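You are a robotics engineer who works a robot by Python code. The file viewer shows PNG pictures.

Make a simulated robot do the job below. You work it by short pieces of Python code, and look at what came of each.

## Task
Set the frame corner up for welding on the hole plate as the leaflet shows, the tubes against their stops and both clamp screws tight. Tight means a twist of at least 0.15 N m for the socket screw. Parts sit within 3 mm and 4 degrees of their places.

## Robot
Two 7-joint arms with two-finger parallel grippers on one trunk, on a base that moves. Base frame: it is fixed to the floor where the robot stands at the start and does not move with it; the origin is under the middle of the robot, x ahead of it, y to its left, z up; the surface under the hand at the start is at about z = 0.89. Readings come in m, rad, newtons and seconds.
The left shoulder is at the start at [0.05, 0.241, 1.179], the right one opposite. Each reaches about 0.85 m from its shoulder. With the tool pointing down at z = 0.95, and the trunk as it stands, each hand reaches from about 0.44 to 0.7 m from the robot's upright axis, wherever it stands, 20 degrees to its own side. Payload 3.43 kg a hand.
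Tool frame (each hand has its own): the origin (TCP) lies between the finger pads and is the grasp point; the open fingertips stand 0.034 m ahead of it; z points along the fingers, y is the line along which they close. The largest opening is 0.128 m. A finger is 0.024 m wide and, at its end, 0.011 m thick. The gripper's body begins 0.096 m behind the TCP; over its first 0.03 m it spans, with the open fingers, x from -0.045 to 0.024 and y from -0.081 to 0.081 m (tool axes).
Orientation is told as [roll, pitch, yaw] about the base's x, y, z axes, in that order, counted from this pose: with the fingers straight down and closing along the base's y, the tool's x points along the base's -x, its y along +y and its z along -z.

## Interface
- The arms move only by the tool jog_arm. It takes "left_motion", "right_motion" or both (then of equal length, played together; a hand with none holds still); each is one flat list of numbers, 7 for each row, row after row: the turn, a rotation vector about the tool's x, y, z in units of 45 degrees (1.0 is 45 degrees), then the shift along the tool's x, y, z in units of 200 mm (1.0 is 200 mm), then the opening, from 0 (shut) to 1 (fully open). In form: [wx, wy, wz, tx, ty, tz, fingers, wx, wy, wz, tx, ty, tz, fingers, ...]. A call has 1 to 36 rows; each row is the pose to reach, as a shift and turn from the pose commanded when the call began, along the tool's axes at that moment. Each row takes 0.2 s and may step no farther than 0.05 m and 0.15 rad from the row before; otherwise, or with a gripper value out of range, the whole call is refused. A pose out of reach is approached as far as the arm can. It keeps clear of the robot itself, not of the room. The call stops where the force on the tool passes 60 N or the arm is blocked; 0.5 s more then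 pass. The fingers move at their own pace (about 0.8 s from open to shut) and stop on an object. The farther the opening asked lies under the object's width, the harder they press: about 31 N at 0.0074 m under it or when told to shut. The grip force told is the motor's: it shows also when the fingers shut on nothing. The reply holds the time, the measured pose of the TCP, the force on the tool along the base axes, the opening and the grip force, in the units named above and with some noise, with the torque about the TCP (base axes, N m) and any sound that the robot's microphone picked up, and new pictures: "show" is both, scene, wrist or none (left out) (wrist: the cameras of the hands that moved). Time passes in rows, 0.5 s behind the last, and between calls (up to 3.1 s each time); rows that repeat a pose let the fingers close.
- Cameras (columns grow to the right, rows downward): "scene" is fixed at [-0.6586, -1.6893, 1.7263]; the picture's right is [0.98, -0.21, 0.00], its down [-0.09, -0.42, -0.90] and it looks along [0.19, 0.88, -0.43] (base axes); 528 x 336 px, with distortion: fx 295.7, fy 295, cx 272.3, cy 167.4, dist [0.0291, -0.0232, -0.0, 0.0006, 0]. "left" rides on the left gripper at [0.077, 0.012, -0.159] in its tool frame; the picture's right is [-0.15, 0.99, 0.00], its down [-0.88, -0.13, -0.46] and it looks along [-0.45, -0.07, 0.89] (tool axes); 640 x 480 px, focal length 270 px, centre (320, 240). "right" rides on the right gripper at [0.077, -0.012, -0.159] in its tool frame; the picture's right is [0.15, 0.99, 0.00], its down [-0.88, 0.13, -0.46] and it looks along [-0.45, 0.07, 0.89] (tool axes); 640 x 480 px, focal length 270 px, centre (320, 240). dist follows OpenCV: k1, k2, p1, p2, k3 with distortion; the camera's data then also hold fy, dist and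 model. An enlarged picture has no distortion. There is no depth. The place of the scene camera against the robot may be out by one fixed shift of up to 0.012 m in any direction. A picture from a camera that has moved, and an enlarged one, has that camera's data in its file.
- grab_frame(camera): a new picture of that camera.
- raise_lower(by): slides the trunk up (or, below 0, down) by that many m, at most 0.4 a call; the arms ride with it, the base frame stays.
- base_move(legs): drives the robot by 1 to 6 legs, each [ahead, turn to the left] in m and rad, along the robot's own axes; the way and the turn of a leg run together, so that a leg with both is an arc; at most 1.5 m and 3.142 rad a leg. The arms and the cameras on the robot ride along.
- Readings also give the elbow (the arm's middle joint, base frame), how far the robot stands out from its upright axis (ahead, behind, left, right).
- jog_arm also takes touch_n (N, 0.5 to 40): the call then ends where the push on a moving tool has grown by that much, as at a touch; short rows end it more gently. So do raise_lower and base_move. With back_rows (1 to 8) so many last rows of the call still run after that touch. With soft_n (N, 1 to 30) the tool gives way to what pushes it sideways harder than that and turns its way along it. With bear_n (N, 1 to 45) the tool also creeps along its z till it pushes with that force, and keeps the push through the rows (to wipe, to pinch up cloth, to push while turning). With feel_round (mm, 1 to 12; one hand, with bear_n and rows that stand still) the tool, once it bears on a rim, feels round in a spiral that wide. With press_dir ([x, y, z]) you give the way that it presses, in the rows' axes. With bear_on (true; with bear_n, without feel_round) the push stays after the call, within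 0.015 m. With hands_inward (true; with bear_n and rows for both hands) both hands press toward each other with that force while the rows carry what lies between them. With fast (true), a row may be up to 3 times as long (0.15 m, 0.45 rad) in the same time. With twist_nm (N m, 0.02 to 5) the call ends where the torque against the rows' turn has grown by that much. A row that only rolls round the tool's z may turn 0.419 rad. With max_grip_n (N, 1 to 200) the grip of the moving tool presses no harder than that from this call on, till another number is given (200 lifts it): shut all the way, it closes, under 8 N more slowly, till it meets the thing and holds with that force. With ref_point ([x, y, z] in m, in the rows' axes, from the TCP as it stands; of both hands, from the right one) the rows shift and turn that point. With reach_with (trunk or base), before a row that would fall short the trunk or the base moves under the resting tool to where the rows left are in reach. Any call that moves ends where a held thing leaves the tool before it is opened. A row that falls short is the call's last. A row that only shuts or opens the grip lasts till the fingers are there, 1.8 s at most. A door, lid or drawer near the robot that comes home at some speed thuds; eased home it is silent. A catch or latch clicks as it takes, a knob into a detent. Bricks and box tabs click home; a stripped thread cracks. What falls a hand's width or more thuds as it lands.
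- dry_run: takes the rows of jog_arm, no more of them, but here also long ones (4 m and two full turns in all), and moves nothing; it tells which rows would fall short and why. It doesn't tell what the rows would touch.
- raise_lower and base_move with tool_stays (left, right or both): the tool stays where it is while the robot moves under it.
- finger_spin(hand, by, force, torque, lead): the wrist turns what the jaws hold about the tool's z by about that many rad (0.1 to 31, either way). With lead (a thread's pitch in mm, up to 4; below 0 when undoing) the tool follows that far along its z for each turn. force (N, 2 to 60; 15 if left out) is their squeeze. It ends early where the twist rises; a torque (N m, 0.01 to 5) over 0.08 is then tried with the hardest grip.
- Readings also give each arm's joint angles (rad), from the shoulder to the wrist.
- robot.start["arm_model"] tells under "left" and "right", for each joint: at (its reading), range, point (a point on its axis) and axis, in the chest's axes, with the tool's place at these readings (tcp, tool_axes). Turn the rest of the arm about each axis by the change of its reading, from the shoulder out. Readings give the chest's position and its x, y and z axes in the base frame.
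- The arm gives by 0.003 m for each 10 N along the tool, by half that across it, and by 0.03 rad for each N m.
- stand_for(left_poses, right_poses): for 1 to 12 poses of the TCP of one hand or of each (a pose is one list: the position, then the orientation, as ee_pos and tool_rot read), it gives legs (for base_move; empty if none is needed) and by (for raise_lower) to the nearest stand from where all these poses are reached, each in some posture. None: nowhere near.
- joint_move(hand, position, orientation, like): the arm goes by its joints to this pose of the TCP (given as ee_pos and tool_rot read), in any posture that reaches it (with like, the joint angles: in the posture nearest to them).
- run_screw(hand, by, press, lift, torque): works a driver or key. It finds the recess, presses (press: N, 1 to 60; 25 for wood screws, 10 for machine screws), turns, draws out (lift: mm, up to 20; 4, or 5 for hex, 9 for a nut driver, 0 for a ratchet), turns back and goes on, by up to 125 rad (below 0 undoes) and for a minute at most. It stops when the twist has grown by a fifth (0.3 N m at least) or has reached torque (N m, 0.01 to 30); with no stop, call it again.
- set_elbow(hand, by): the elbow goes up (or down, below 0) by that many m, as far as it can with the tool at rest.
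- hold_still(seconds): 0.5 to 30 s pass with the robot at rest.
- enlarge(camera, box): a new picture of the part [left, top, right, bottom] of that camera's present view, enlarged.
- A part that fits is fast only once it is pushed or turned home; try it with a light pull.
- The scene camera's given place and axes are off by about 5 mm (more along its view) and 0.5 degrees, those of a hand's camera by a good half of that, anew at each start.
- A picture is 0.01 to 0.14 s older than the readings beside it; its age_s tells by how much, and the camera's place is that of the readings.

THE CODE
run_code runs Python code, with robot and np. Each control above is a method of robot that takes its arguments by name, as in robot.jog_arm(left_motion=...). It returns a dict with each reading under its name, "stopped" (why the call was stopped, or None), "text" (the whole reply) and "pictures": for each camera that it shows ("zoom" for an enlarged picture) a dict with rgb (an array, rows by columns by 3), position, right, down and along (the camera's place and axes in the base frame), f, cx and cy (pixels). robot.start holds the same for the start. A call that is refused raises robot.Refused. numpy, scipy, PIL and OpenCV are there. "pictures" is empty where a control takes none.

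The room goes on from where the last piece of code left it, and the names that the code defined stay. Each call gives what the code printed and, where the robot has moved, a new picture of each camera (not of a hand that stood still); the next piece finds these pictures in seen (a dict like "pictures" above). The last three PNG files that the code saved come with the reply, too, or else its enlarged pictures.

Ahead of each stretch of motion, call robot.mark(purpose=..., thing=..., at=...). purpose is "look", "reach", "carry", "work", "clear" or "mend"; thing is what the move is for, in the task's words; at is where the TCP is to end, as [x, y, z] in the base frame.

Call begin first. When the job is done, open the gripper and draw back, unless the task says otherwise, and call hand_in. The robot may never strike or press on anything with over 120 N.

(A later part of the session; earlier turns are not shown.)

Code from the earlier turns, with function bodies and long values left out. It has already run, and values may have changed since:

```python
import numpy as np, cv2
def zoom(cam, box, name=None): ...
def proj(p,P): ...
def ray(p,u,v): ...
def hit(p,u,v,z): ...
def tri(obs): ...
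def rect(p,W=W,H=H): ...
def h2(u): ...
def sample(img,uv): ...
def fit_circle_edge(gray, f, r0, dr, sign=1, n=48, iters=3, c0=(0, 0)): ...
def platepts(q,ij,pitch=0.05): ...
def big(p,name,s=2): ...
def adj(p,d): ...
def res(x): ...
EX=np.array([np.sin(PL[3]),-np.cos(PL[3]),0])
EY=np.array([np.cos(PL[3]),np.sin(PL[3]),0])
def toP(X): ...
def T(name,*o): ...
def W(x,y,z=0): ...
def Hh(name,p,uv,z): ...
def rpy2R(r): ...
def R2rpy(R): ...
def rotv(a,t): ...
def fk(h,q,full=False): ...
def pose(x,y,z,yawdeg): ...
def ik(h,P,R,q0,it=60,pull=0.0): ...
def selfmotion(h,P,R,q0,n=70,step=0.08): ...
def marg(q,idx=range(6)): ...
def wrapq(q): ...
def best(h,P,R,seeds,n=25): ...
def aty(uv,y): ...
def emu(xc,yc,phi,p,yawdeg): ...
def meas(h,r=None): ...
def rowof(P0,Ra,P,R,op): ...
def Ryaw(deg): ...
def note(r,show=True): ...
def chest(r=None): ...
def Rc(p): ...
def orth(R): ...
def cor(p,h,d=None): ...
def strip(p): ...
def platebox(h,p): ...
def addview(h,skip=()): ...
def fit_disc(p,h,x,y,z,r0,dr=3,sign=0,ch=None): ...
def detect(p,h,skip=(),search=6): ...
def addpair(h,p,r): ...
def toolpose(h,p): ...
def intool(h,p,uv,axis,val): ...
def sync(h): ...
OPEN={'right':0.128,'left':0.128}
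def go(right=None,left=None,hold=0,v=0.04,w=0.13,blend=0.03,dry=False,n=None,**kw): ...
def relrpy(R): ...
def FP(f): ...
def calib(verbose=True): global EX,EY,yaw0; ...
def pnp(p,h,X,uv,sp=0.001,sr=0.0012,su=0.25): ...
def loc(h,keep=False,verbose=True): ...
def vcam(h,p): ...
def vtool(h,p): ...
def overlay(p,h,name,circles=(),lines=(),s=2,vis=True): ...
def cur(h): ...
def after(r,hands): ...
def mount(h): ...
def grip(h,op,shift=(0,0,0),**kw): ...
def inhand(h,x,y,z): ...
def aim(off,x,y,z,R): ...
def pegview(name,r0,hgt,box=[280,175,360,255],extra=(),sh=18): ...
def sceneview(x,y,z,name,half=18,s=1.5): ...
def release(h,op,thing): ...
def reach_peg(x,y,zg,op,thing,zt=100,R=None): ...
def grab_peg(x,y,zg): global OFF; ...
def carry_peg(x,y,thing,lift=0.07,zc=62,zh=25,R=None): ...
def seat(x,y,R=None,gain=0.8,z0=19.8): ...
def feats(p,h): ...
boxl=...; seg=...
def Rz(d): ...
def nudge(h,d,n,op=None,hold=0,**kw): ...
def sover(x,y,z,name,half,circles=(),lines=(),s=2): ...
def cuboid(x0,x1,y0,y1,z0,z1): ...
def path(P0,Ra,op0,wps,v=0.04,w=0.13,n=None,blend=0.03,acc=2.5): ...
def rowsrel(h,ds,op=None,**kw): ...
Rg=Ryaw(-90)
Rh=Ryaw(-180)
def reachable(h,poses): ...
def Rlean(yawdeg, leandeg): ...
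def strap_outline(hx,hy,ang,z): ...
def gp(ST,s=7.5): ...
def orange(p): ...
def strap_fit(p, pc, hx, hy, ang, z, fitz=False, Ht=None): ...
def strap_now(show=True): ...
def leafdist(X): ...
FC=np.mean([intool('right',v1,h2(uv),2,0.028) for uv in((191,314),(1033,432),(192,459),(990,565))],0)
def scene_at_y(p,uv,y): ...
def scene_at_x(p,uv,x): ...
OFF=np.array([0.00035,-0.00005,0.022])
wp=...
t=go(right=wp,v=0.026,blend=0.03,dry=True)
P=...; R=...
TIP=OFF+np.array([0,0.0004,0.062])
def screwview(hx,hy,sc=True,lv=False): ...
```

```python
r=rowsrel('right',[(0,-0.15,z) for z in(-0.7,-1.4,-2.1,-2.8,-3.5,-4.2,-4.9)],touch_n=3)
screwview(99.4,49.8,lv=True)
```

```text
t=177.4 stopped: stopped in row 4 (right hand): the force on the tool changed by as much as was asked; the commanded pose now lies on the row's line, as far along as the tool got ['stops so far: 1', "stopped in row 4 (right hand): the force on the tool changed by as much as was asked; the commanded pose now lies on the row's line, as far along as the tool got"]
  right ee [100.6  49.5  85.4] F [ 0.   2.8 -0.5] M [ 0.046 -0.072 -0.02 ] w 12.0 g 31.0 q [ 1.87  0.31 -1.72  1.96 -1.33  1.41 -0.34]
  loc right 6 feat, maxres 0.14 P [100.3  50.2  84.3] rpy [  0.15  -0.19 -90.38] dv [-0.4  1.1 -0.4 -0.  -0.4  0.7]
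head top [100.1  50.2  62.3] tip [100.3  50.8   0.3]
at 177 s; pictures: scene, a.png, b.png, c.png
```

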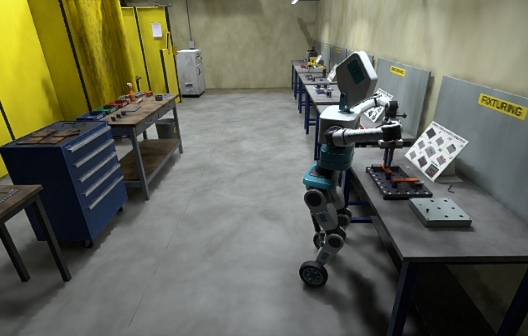

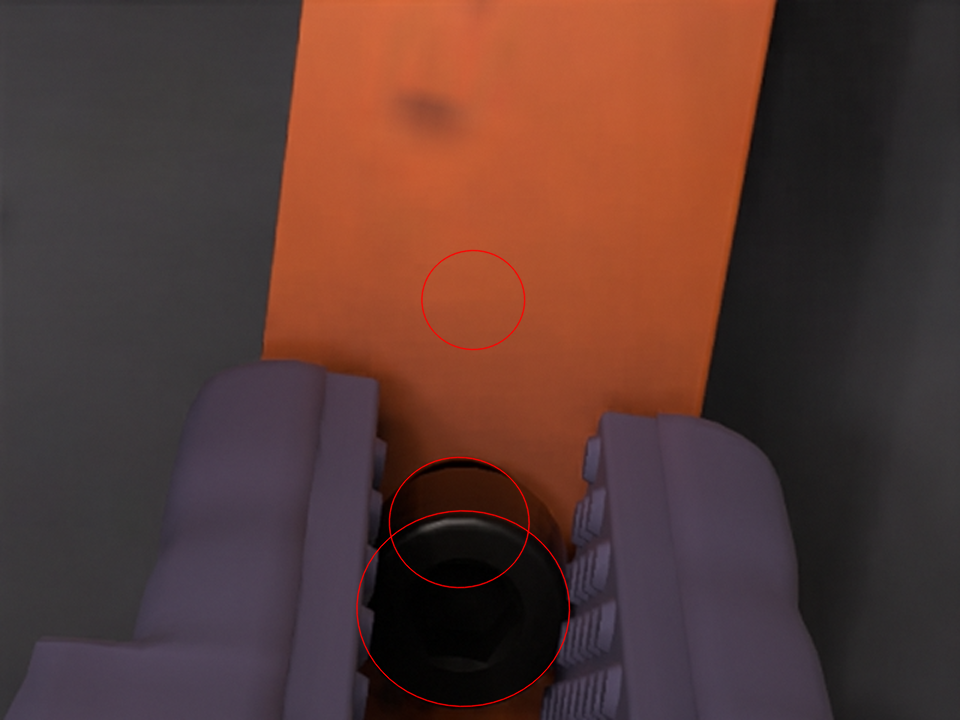

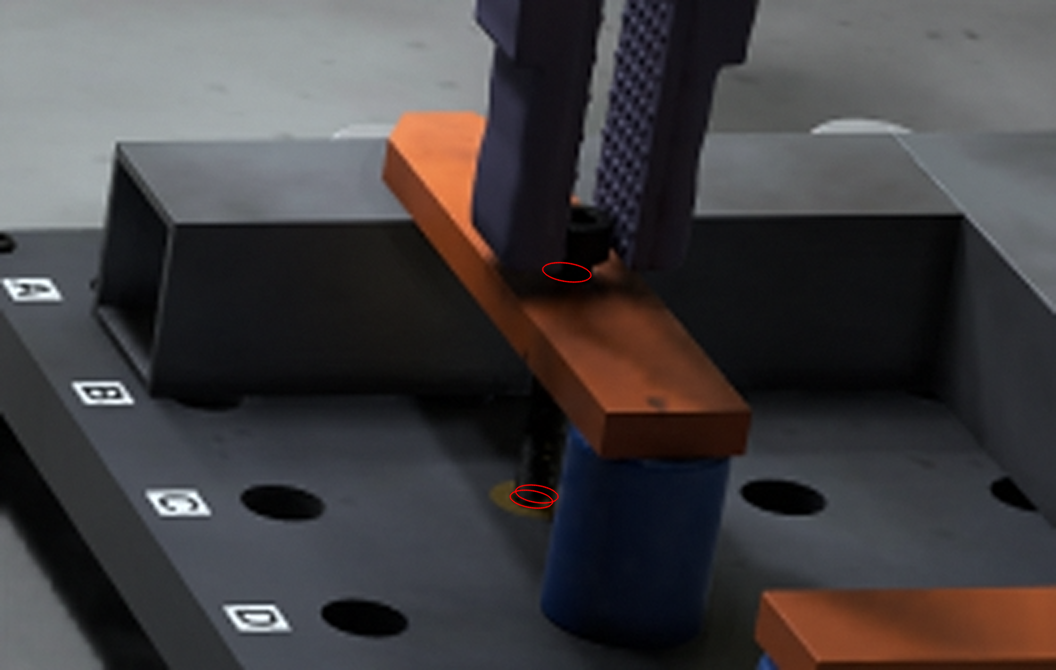

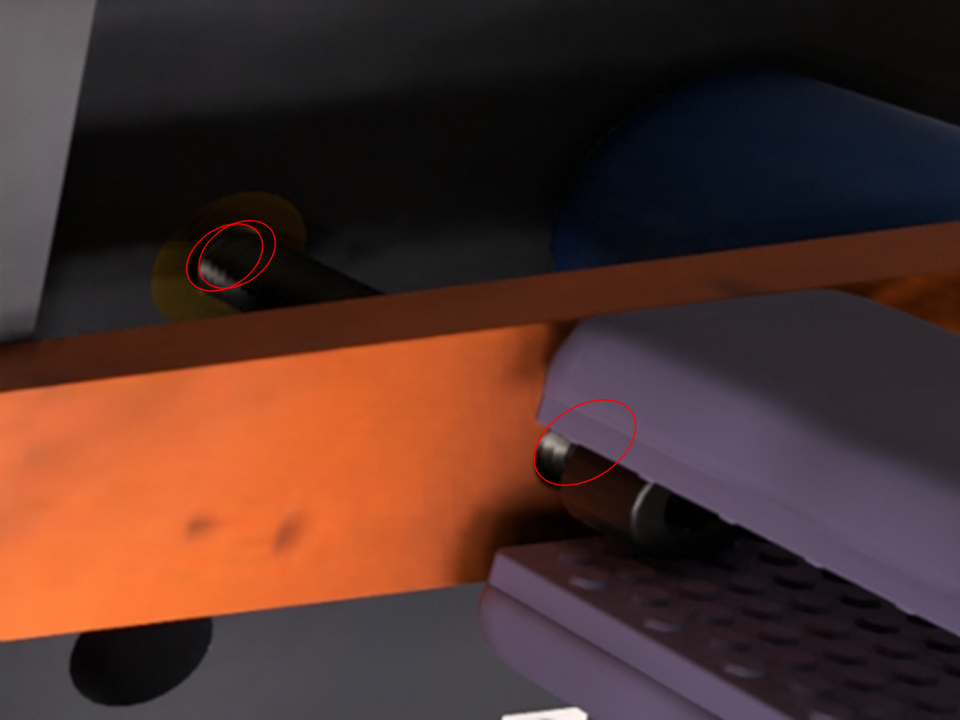

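```python
P,R=cur('right')
robot.mark(purpose='work',thing='clamp screw',at=list(P-[0,0,0.0043]))
r=robot.finger_spin(hand='right',by=6.3,force=15,torque=0.25,lead=1.25)
after(r,['right']); OPEN['right']=r['right_width']
def headz(hx,hy,zz,name='b.png'):
    return sover(hx,hy,55,name,8,[(hx,hy,zz,6.5),(hx,hy,zz-8,6.5)])
z=zoom('right',[295,185,345,235]); overlay(z,'right','a.png',circles=[(100,50,61.05,6.5),(100,50,53.05,6.5)],s=1.5)
headz(100,50,61.05)
```

```text
t=195.6 stopped: None ['stops so far: 1', 'fingers rolled: 6.301', 'strokes: 3']
  right ee [100.4  50.   84. ] F [0.4 0.4 0.5] M [ 0.008  0.012 -0.02 ] w 21.4 g 0.1 q [ 2.26  0.17 -2.11  1.97 -1.    1.01  2.65]
  loc right 7 feat, maxres 0.10 P [100.1  49.5  83.5] rpy [-0.3  -0.21 88.35] dv [-0.9 -0.2 -0.6  0.1  0.2 -1.1]
at 196 s; pictures: scene, right, a.png, b.png
```

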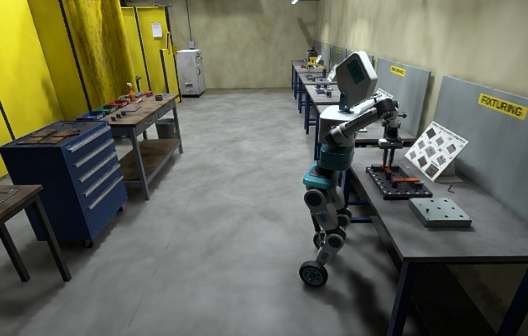

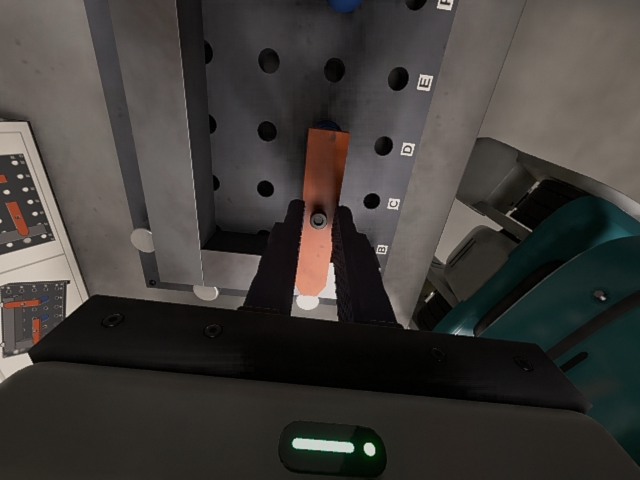

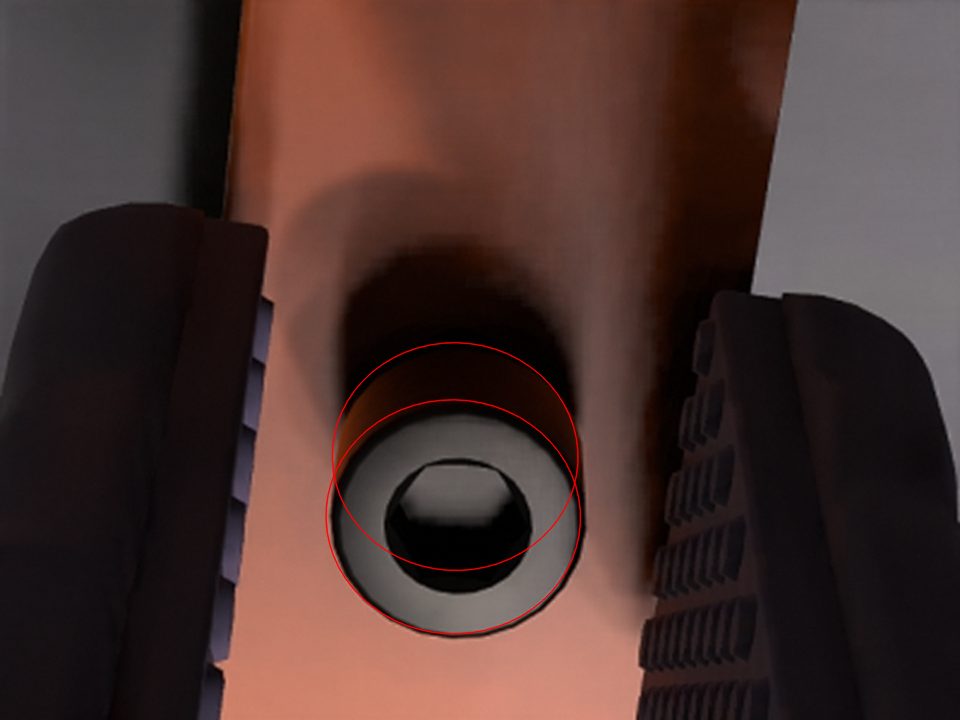

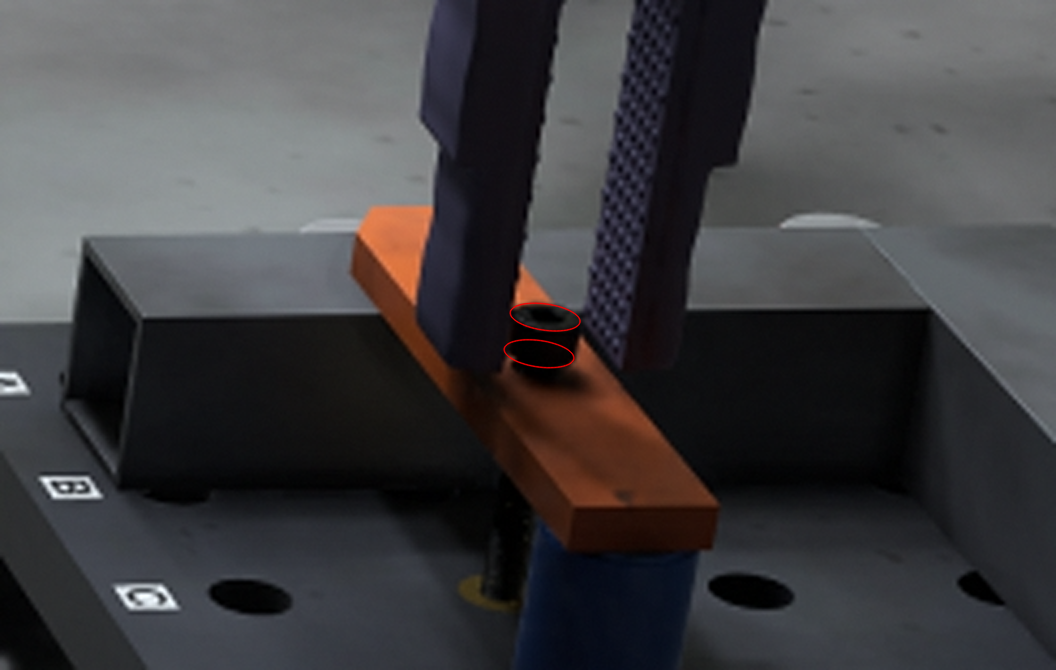

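```python
r=robot.finger_spin(hand='right',by=22,force=15,torque=0.25,lead=1.25)
after(r,['right']); OPEN['right']=r['right_width']; print(r['text'])
z=zoom('right',[295,185,345,235]); overlay(z,'right','a.png',circles=[(100,50,58,6.5),(100,50,50,6.5)],s=1.5)
headz(100,50,58)
```

```text
t=270.9 stopped: it turns too hard, or the strokes slip, at about 0.12 N m ['stops so far: 1', 'fingers rolled: 18.675', 'strokes: 8', 'stopped: it turns too hard, or the strokes slip, at about 0.12 N m']
  right ee [99.4 49.2 79.7] F [0.3 0.3 0.9] M [ 0.012 -0.008 -0.02 ] w 21.5 g 0.1 q [ 2.37  0.1  -2.23  1.97 -0.85  0.88  2.81]
  loc right 7 feat, maxres 0.06 P [99.  49.9 79.9] rpy [ 6.000e-02 -1.180e+00  7.289e+01] dv [-0.3 -0.2 -0.4  0.1 -0.2  0.5]
time_s: 270.9
left_ee_pos: [0.4752, 0.0008, 1.0318]
left_tool_rot: [0.001, 0.004, 2.93]
left_force: [0.1, 0.5, -0.1]
left_mean force: [0.09, -0.19, 0.0]
left_moment: [0.02, -0.01, 0.0]
left_width: 0.0479
left_grasp_force: 0.0
left_joint angles: [1.93, 1.073, -1.602, 2.299, -1.257, 1.669, 1.625]
left_elbow: [0.5343, 0.2909, 1.2327]
right_ee_pos: [0.3555, -0.2183, 0.9743]
right_tool_rot: [0.002, -0.02, 1.061]
right_force: [0.2, -0.3, 0.9]
right_mean force: [0.24, 0.02, -0.02]
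right_moment: [-0.01, -0.01, -0.02]
right_width: 0.0215
right_grasp_force: 0.1
right_joint angles: [2.368, 0.101, -2.232, 1.974, -0.852, 0.881, 2.808]
right_elbow: [0.1649, -0.3724, 1.3886]
trunk travel left (down, up): [-0.345, 0.056]
robot x, y, heading: [0.0789, -0.0095, -0.602]
stands out: [0.418, 0.28, 0.562, 0.325]
chest position: [0.0823, -0.0079, 1.1741]
chest axes: [[0.8254, -0.5646, 0.0], [0.5646, 0.8254, 0.0], [0.0, 0.0, 1.0]]
stops so far: 1
fingers rolled: 18.675
strokes: 8
stopped: it turns too hard, or the strokes slip, at about 0.12 N m
at 271 s; pictures: scene, right, a.png, b.png
```

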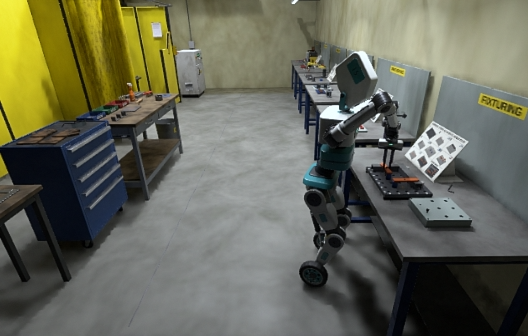

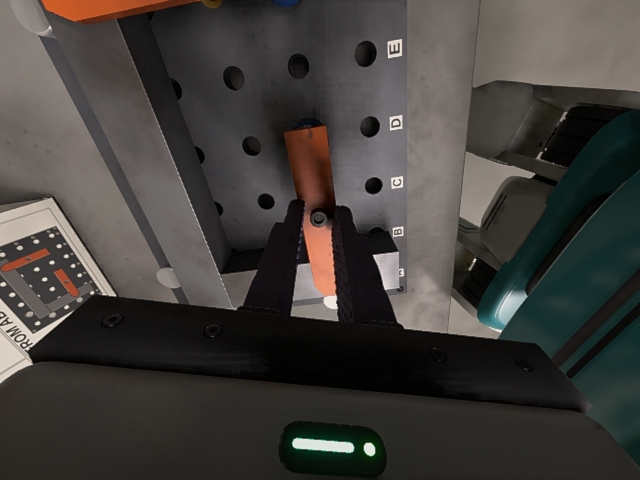

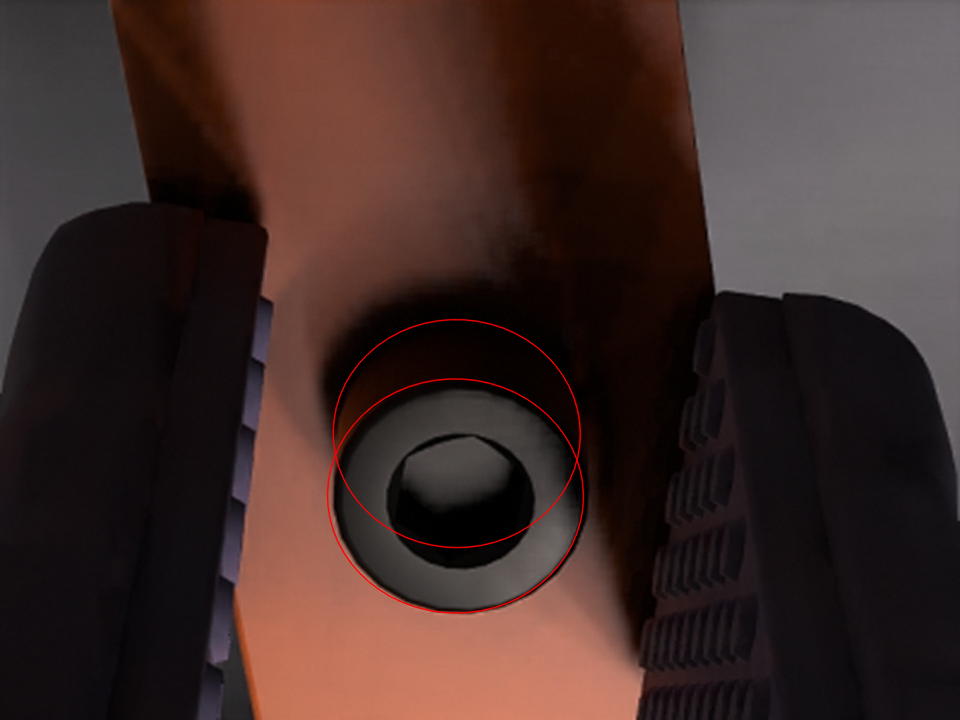

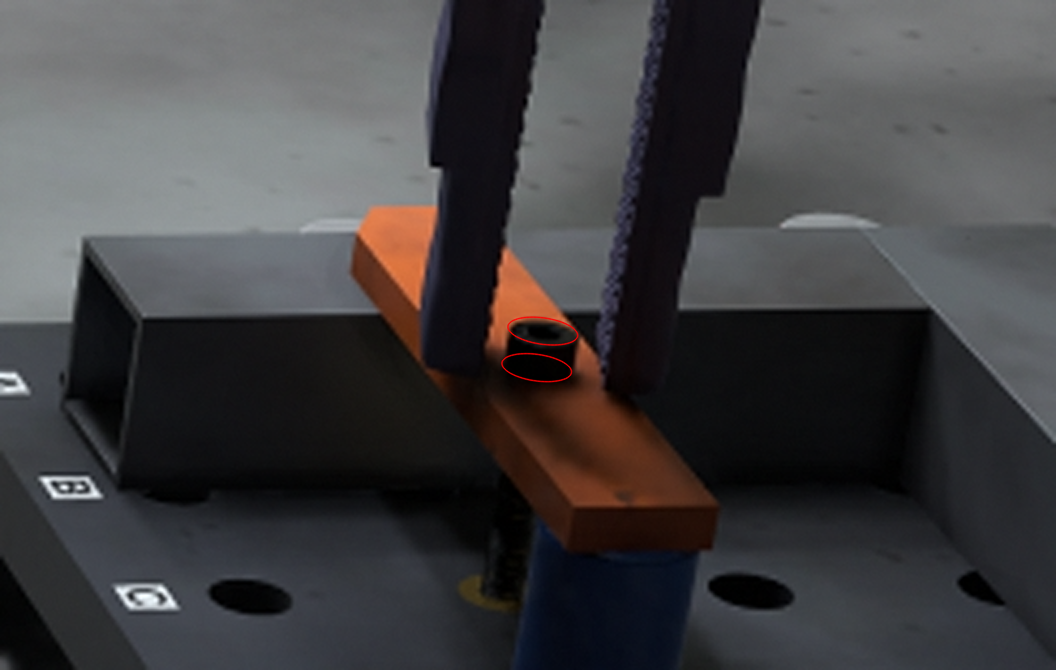

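```python
P,R=cur('right'); up=P.copy(); up[2]=W(0,0,125)[2]
robot.mark(purpose='reach',thing='clamp screw',at=list(W(515.6,110.1,44)))
wp=[(up,R,0.024),(aim(FC,515.6,110.1,110,Rh),Rh,0.032),(aim(FC,515.6,110.1,46,Rh),Rh,0.032)]
t=go(right=wp,dry=True); print(t)
if t.startswith('every'):
    go(right=wp)
    z=zoom('right',[285,180,355,250]); overlay(z,'right','a.png',circles=[(515.6,110.1,zz,6.5) for zz in(22.5,14.5)]+[(515.6,110.1,5,4)],s=1.5)
    P,R=cur('right'); print('head in tool',(R.T@(W(515.6,110.1,22.5)-P)*1000).round(2))
    loc('left'); z=zoom('left',[470,170,640,290]); overlay(z,'left','b.png',lines=[strap_outline(100,50,180,50),seg(boxl(12.5,52.5,-12.5,147.5,40))],circles=[(100,50,58,6.5)],s=1.5)
```

```text
every row is in reach
t=275.7 stopped: None ['stops so far: 1']
  right ee [514.9 112.2  46. ] F [ 0.3 -0.  -0.1] M [ 0.027  0.016 -0.01 ] w 32.6 g 0.1 q [ 1.9   0.78 -2.16  1.18 -1.21  1.35 -0.1 ]
  loc right 5 feat, maxres 0.36 P [516.4 111.4  45.4] rpy [ 0.0000e+00  5.0000e-02 -1.7978e+02] dv [ 0.8  1.2 -0.7  0.1 -1.7 -0.5]
head in tool [-1.29 -0.86 22.92]
  loc left 2 feat, maxres 0.06 P [-140.1  121.5  135.8] rpy [-1.100e-01  2.100e-01  1.799e+02] dv [-0.5  1.4 -0.1 -0.4 -0.3  0.4]
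at 276 s; pictures: scene, right, a.png, b.png
```

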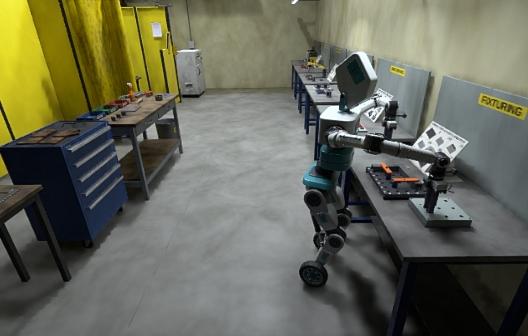

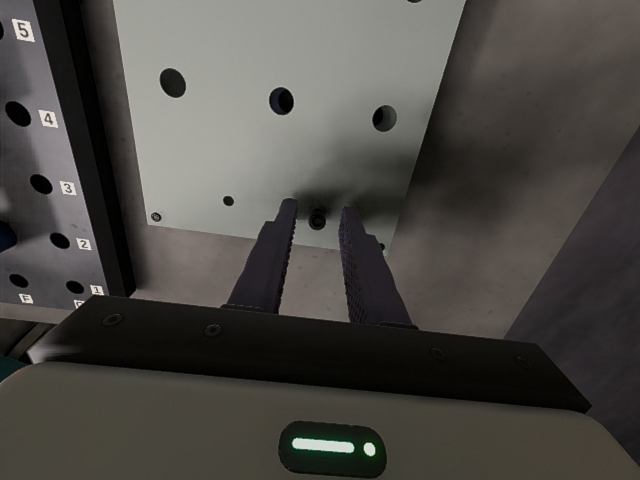

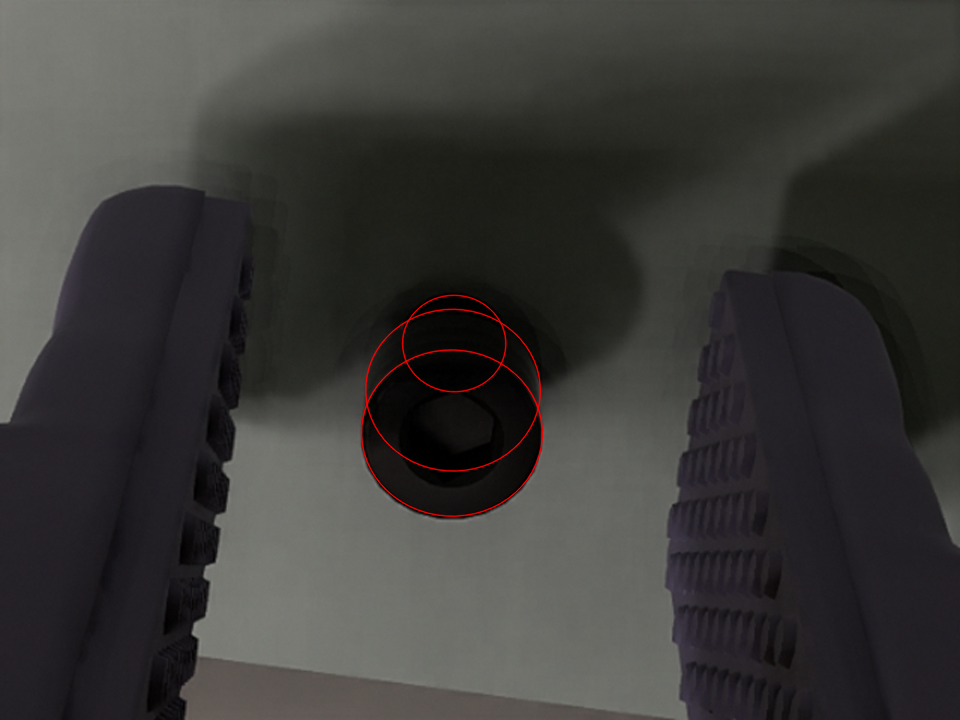

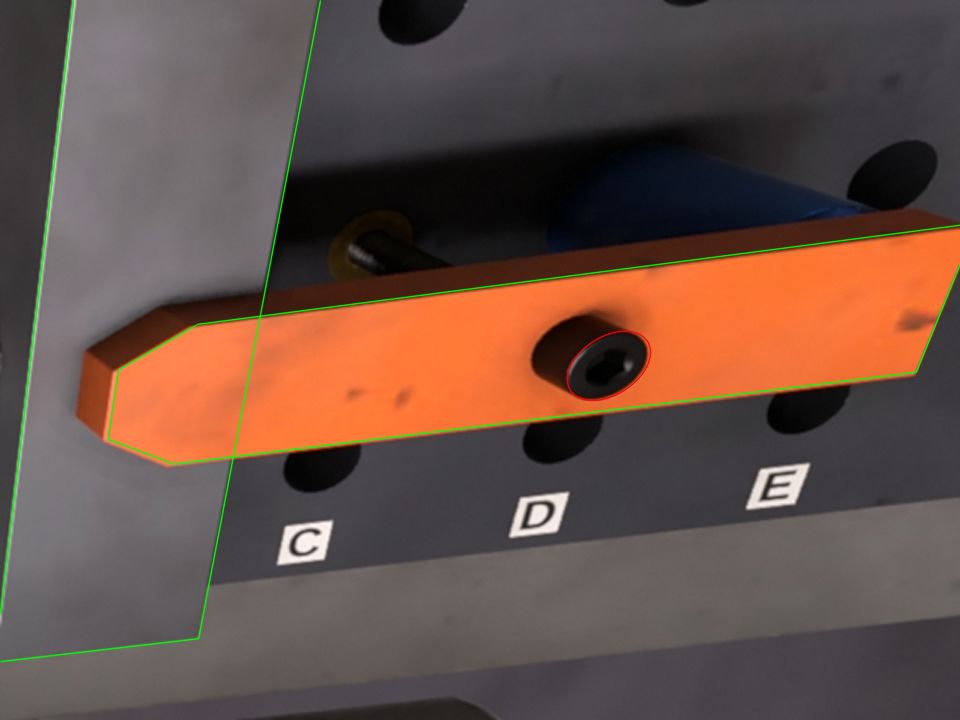

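```python
r=rowsrel('right',[(-0.3,-0.6,-0.7),(-0.55,-1.1,-1.3)])
P,R=cur('right'); o=R.T@(W(515.6,110.0,22.5)-P)*1000; print('head in tool',o.round(2))
if abs(o[0]-0.27)<1.0 and abs(o[1])<0.8 and o[2]<22.9:
    grip('right',0)
    OFF=inhand('right',515.6,110.0,22.5); print((OFF*1000).round(2)); OFF[1]=FC[1]
    P,R=cur('right'); z=zoom('right',[285,180,355,250]); overlay(z,'right','a.png',circles=[(*toP(P+R@OFF),6.5)],s=1.5)
```

```text
t=276.2 stopped: None ['stops so far: 1']
  right ee [515.5 109.7  44.5] F [0.  0.3 0.2] M [ 0.016 -0.027  0.   ] w 32.6 g 0.1 q [ 1.9   0.78 -2.16  1.18 -1.21  1.34 -0.1 ]
  loc right 5 feat, maxres 0.15 P [516.3 109.9  44.4] rpy [-2.0000e-02  1.0000e-02 -1.7978e+02] dv [-0.3  0.7  1.  -0.2  0.2  0.4]
head in tool [ 0.05 -0.66 21.92]
t=277.0 stopped: None ['stops so far: 1']
  right ee [515.5 109.6  44.4] F [-0.3 -0.3  0.1] M [-0.008 -0.012  0.02 ] w 11.4 g 30.8 q [ 1.9   0.78 -2.16  1.18 -1.21  1.34 -0.1 ]
  loc right 8 feat, maxres 0.30 P [516.4 109.9  44.1] rpy [-4.0000e-02  2.0000e-02 -1.7979e+02] dv [-0.2  0.8  1.1  0.2 -0.1  0.4]
[ 0.12 -0.79 21.64]
at 277 s; pictures: scene, right, a.png
```

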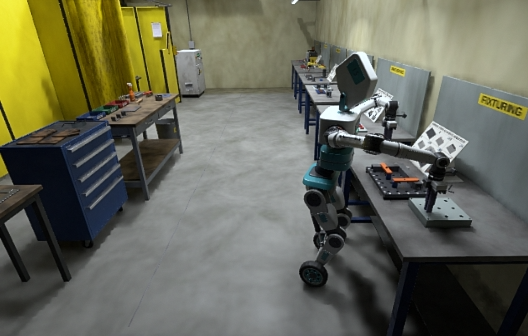

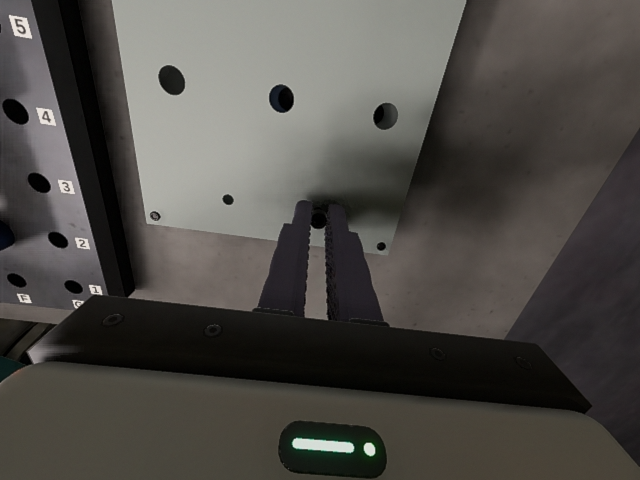

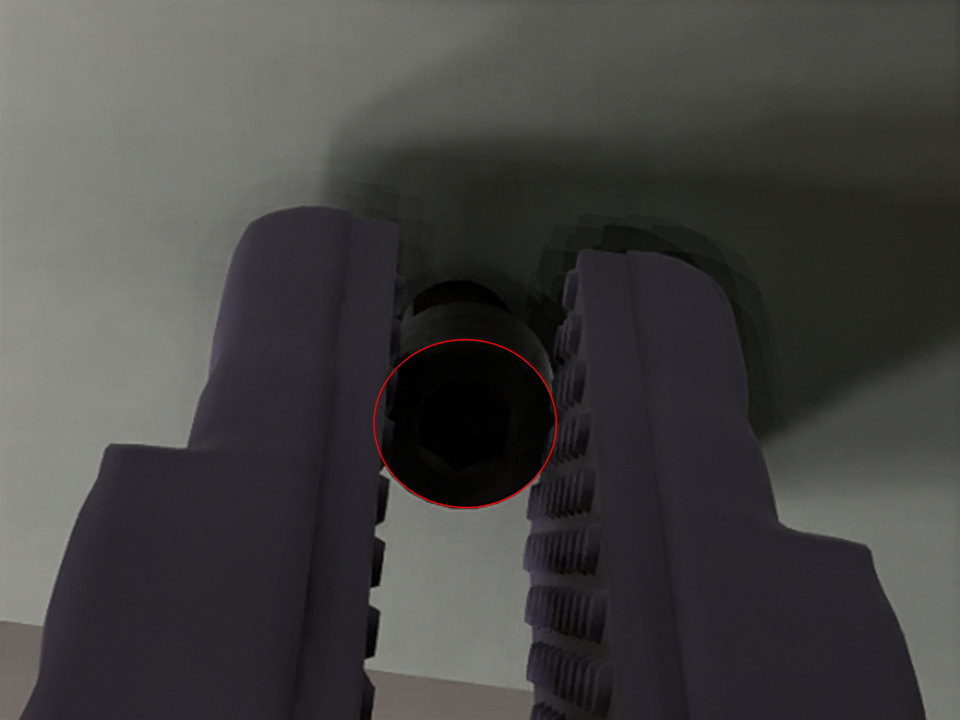

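```python
P,R=cur('right'); TIP=OFF+np.array([0,0,0.062])
robot.mark(purpose='carry',thing='clamp screw',at=list(aim(OFF,250,100,62.3,Rh)))
wp=[(P-EX*0.0006+[0,0,0.02],R,0),(P-EX*0.0006+[0,0,0.118],R,0),(aim(OFF,250,100,141,Rh),Rh,0),(aim(OFF,250,100,120,Rh),Rh,0)]
t=go(right=wp,v=0.026,blend=0.03,dry=True); print(t)
if t.startswith('every'):
    go(right=wp,v=0.026,blend=0.03)
    screwview(249.9,100.0)
```

```text
every row is in reach
t=281.3 stopped: None ['stops so far: 1']
  right ee [248.5  99.2 142.8] F [-0.2  0.1 -0.9] M [-0.015 -0.024 -0.03 ] w 11.4 g 30.8 q [ 2.16  0.55 -2.01  1.74 -1.1   1.39  0.65]
  loc right 17 feat, maxres 0.25 P [249.6  98.8 142. ] rpy [ 8.0000e-02  4.0000e-02 -1.7975e+02] dv [ 0.2  0.5 -0.2  0.   2.1  1.9]
head top [249.6  98.9 120.4] tip [249.7  98.9  58.4]
at 281 s; pictures: scene, right, a.png, b.png
```

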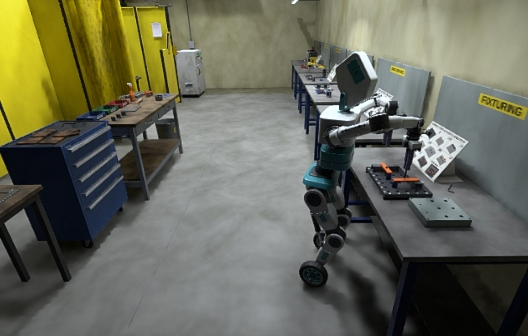

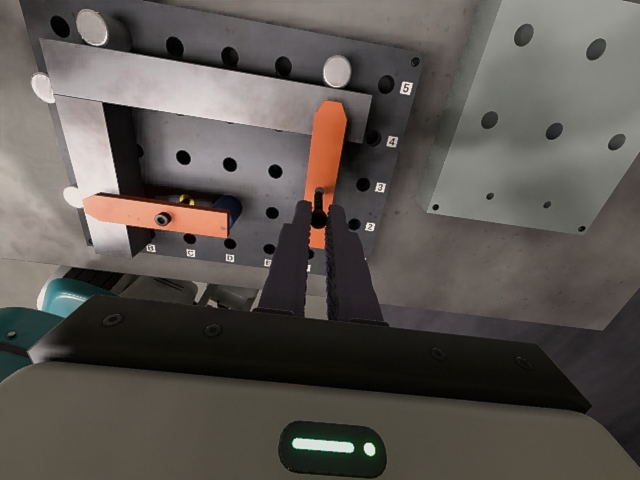

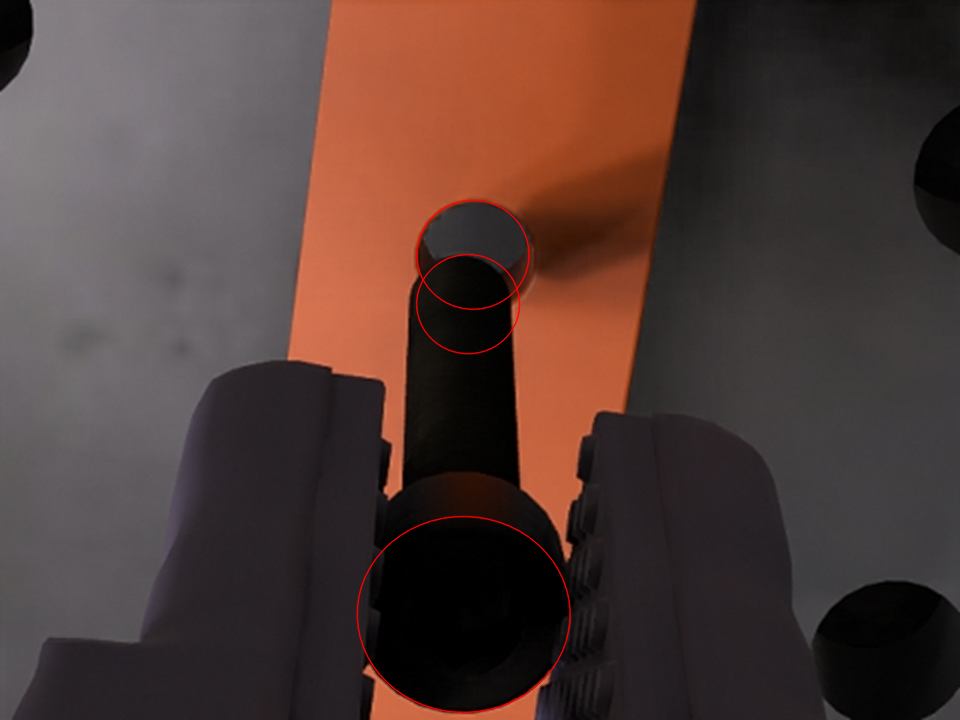

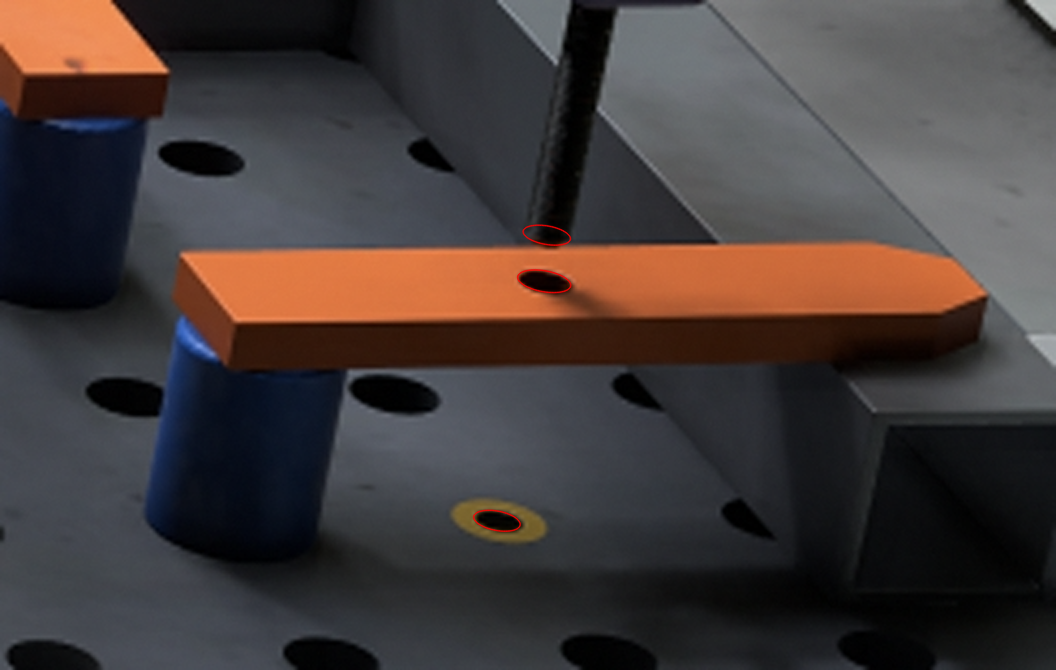

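```python
robot.mark(purpose='carry',thing='clamp screw',at=list(W(250,100,84)))
r=nudge('right',(0.6,0.4,-4.5),2)
screwview(249.9,100.0)
```

```text
t=282.0 stopped: None ['stops so far: 1']
  right ee [249.6 100.5 138.1] F [ 0.3 -0.5  0.3] M [-0.036  0.023  0.01 ] w 11.4 g 31.3 q [ 2.16  0.54 -2.04  1.74 -1.09  1.37  0.65]
  loc right 18 feat, maxres 0.19 P [249.8  99.7 137.6] rpy [ 1.000e-01  5.000e-02 -1.798e+02] dv [ 0.1  0.5  0.4  0.7  0.7 -0.1]
head top [249.8  99.8 115.9] tip [249.9  99.9  53.9]
at 282 s; pictures: scene, right, a.png, b.png
```

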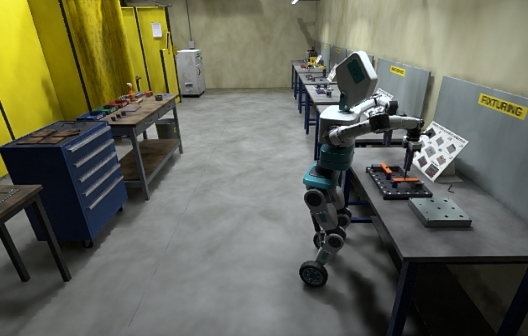

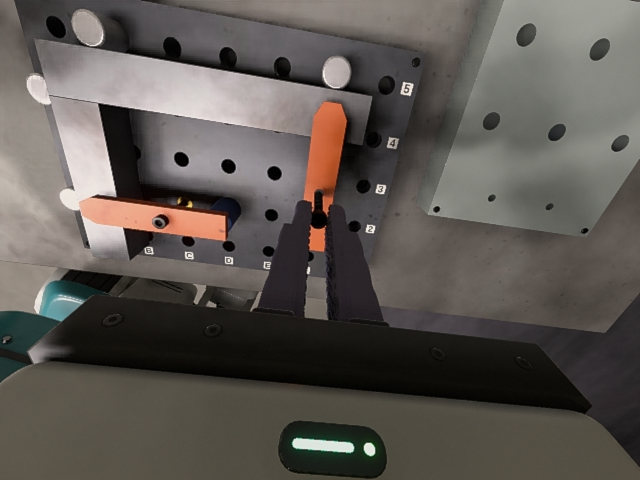

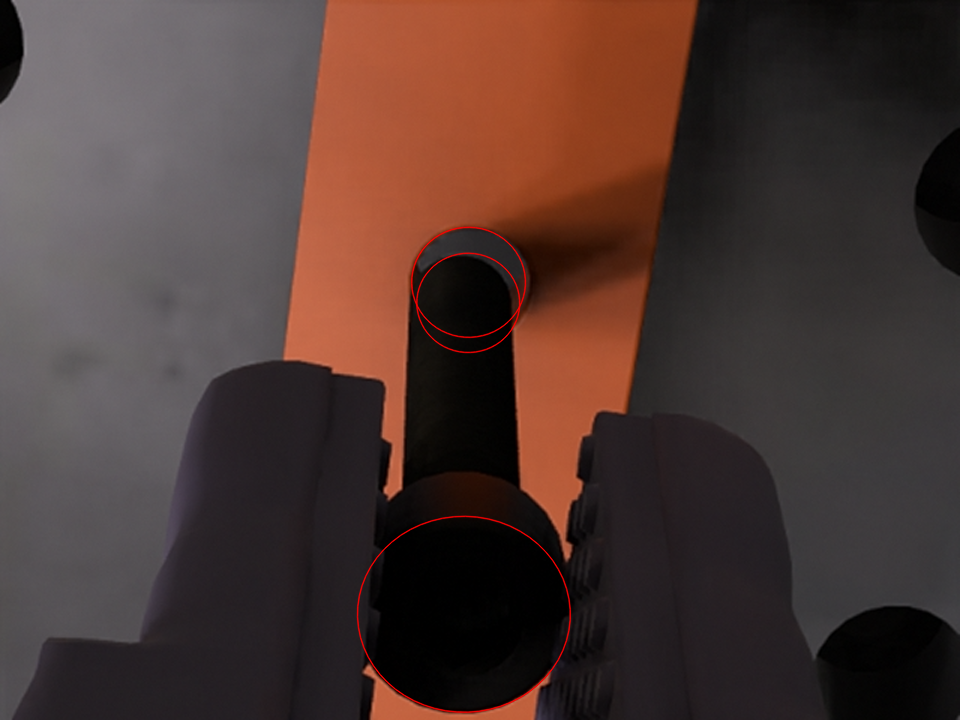

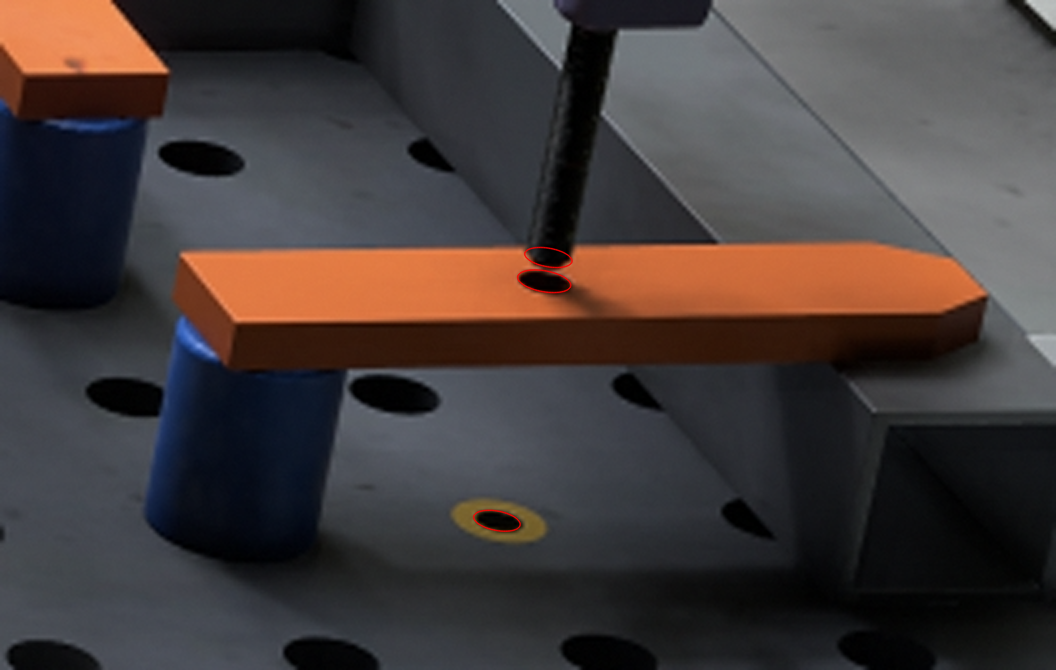

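```python
r=rowsrel('right',[(0.45,0,-1.5),(0.45,0,-4),(0.45,0,-8),(0.45,0,-13)]+[(0.45,0,-z) for z in (18,23,28,33,38,43,48,51.5)],touch_n=3)
screwview(249.9,100.0)
```

```text
t=284.9 stopped: None ['stops so far: 1']
  right ee [250.5  99.8  86.3] F [ 0.4 -0.1 -0.9] M [-0.012  0.008  0.   ] w 11.4 g 30.9 q [ 2.07  0.54 -2.08  1.78 -1.18  1.27  0.68]
  loc right 13 feat, maxres 0.16 P [250.7  99.7  85.8] rpy [ 4.000e-02  1.500e-01 -1.798e+02] dv [-1.1 -0.2 -0.4 -0.5  1.1  1. ]
head top [250.7  99.9  64.2] tip [250.7 100.1   2.2]
at 285 s; pictures: scene, right, a.png, b.png
```

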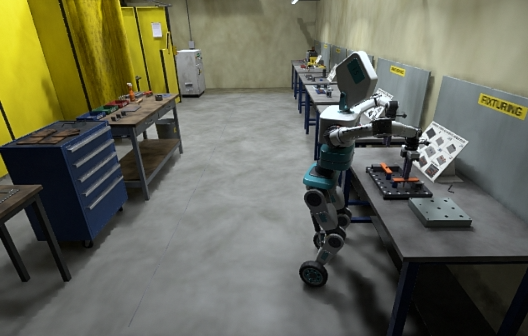

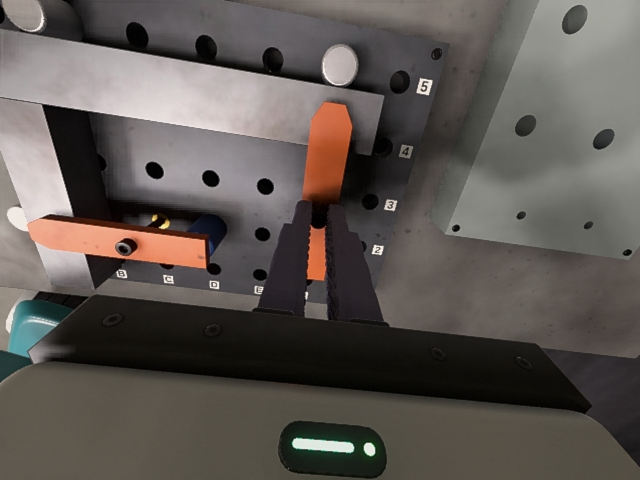

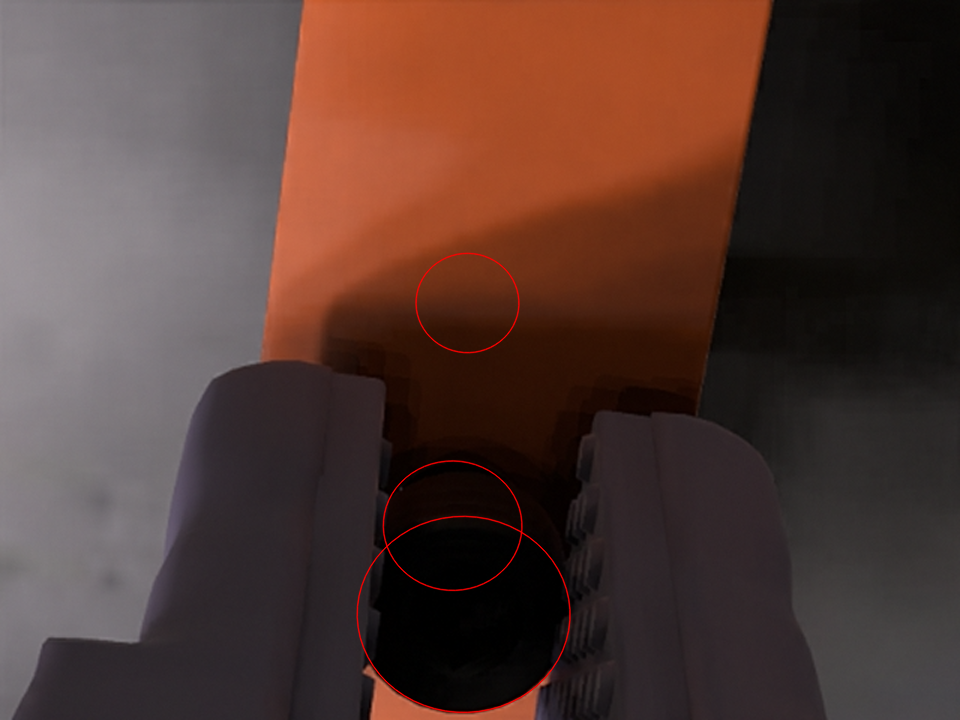

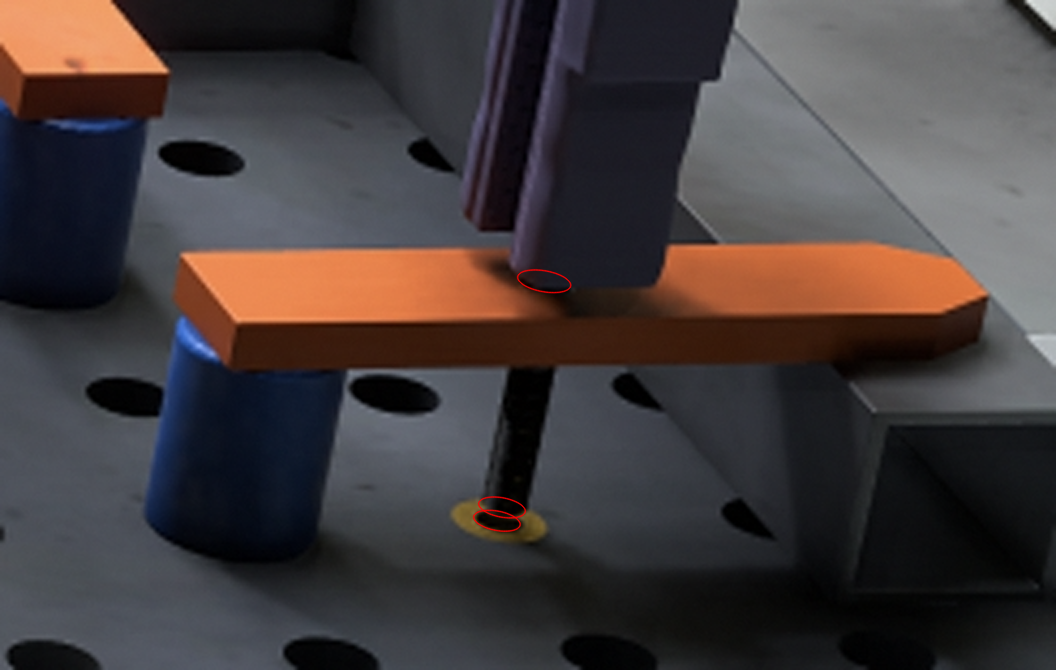

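```python
r=rowsrel('right',[(-0.1,-0.3,-0.7),(-0.15,-0.4,-1.4),(-0.15,-0.4,-2.1),(-0.15,-0.4,-2.8),(-0.15,-0.4,-3.5),(-0.15,-0.4,-4.2)],touch_n=3)
screwview(249.9,100.0)
```

```text
t=286.3 stopped: stopped in row 4 (right hand): the force on the tool changed by as much as was asked; the commanded pose now lies on the row's line, as far along as the tool got ['stops so far: 1', "stopped in row 4 (right hand): the force on the tool changed by as much as was asked; the commanded pose now lies on the row's line, as far along as the tool got"]
  right ee [249.8 101.4  85.5] F [-2.3  0.   0.3] M [-0.01  -0.002 -0.01 ] w 11.4 g 30.8 q [ 2.07  0.54 -2.08  1.78 -1.19  1.27  0.68]
  loc right 13 feat, maxres 0.13 P [250.3  99.7  84.1] rpy [-4.000e-02  5.000e-02 -1.798e+02] dv [1.1 0.6 0.1 0.7 1.4 0. ]
head top [250.2  99.8  62.5] tip [250.2  99.9   0.5]
at 286 s; pictures: scene, a.png, b.png
```

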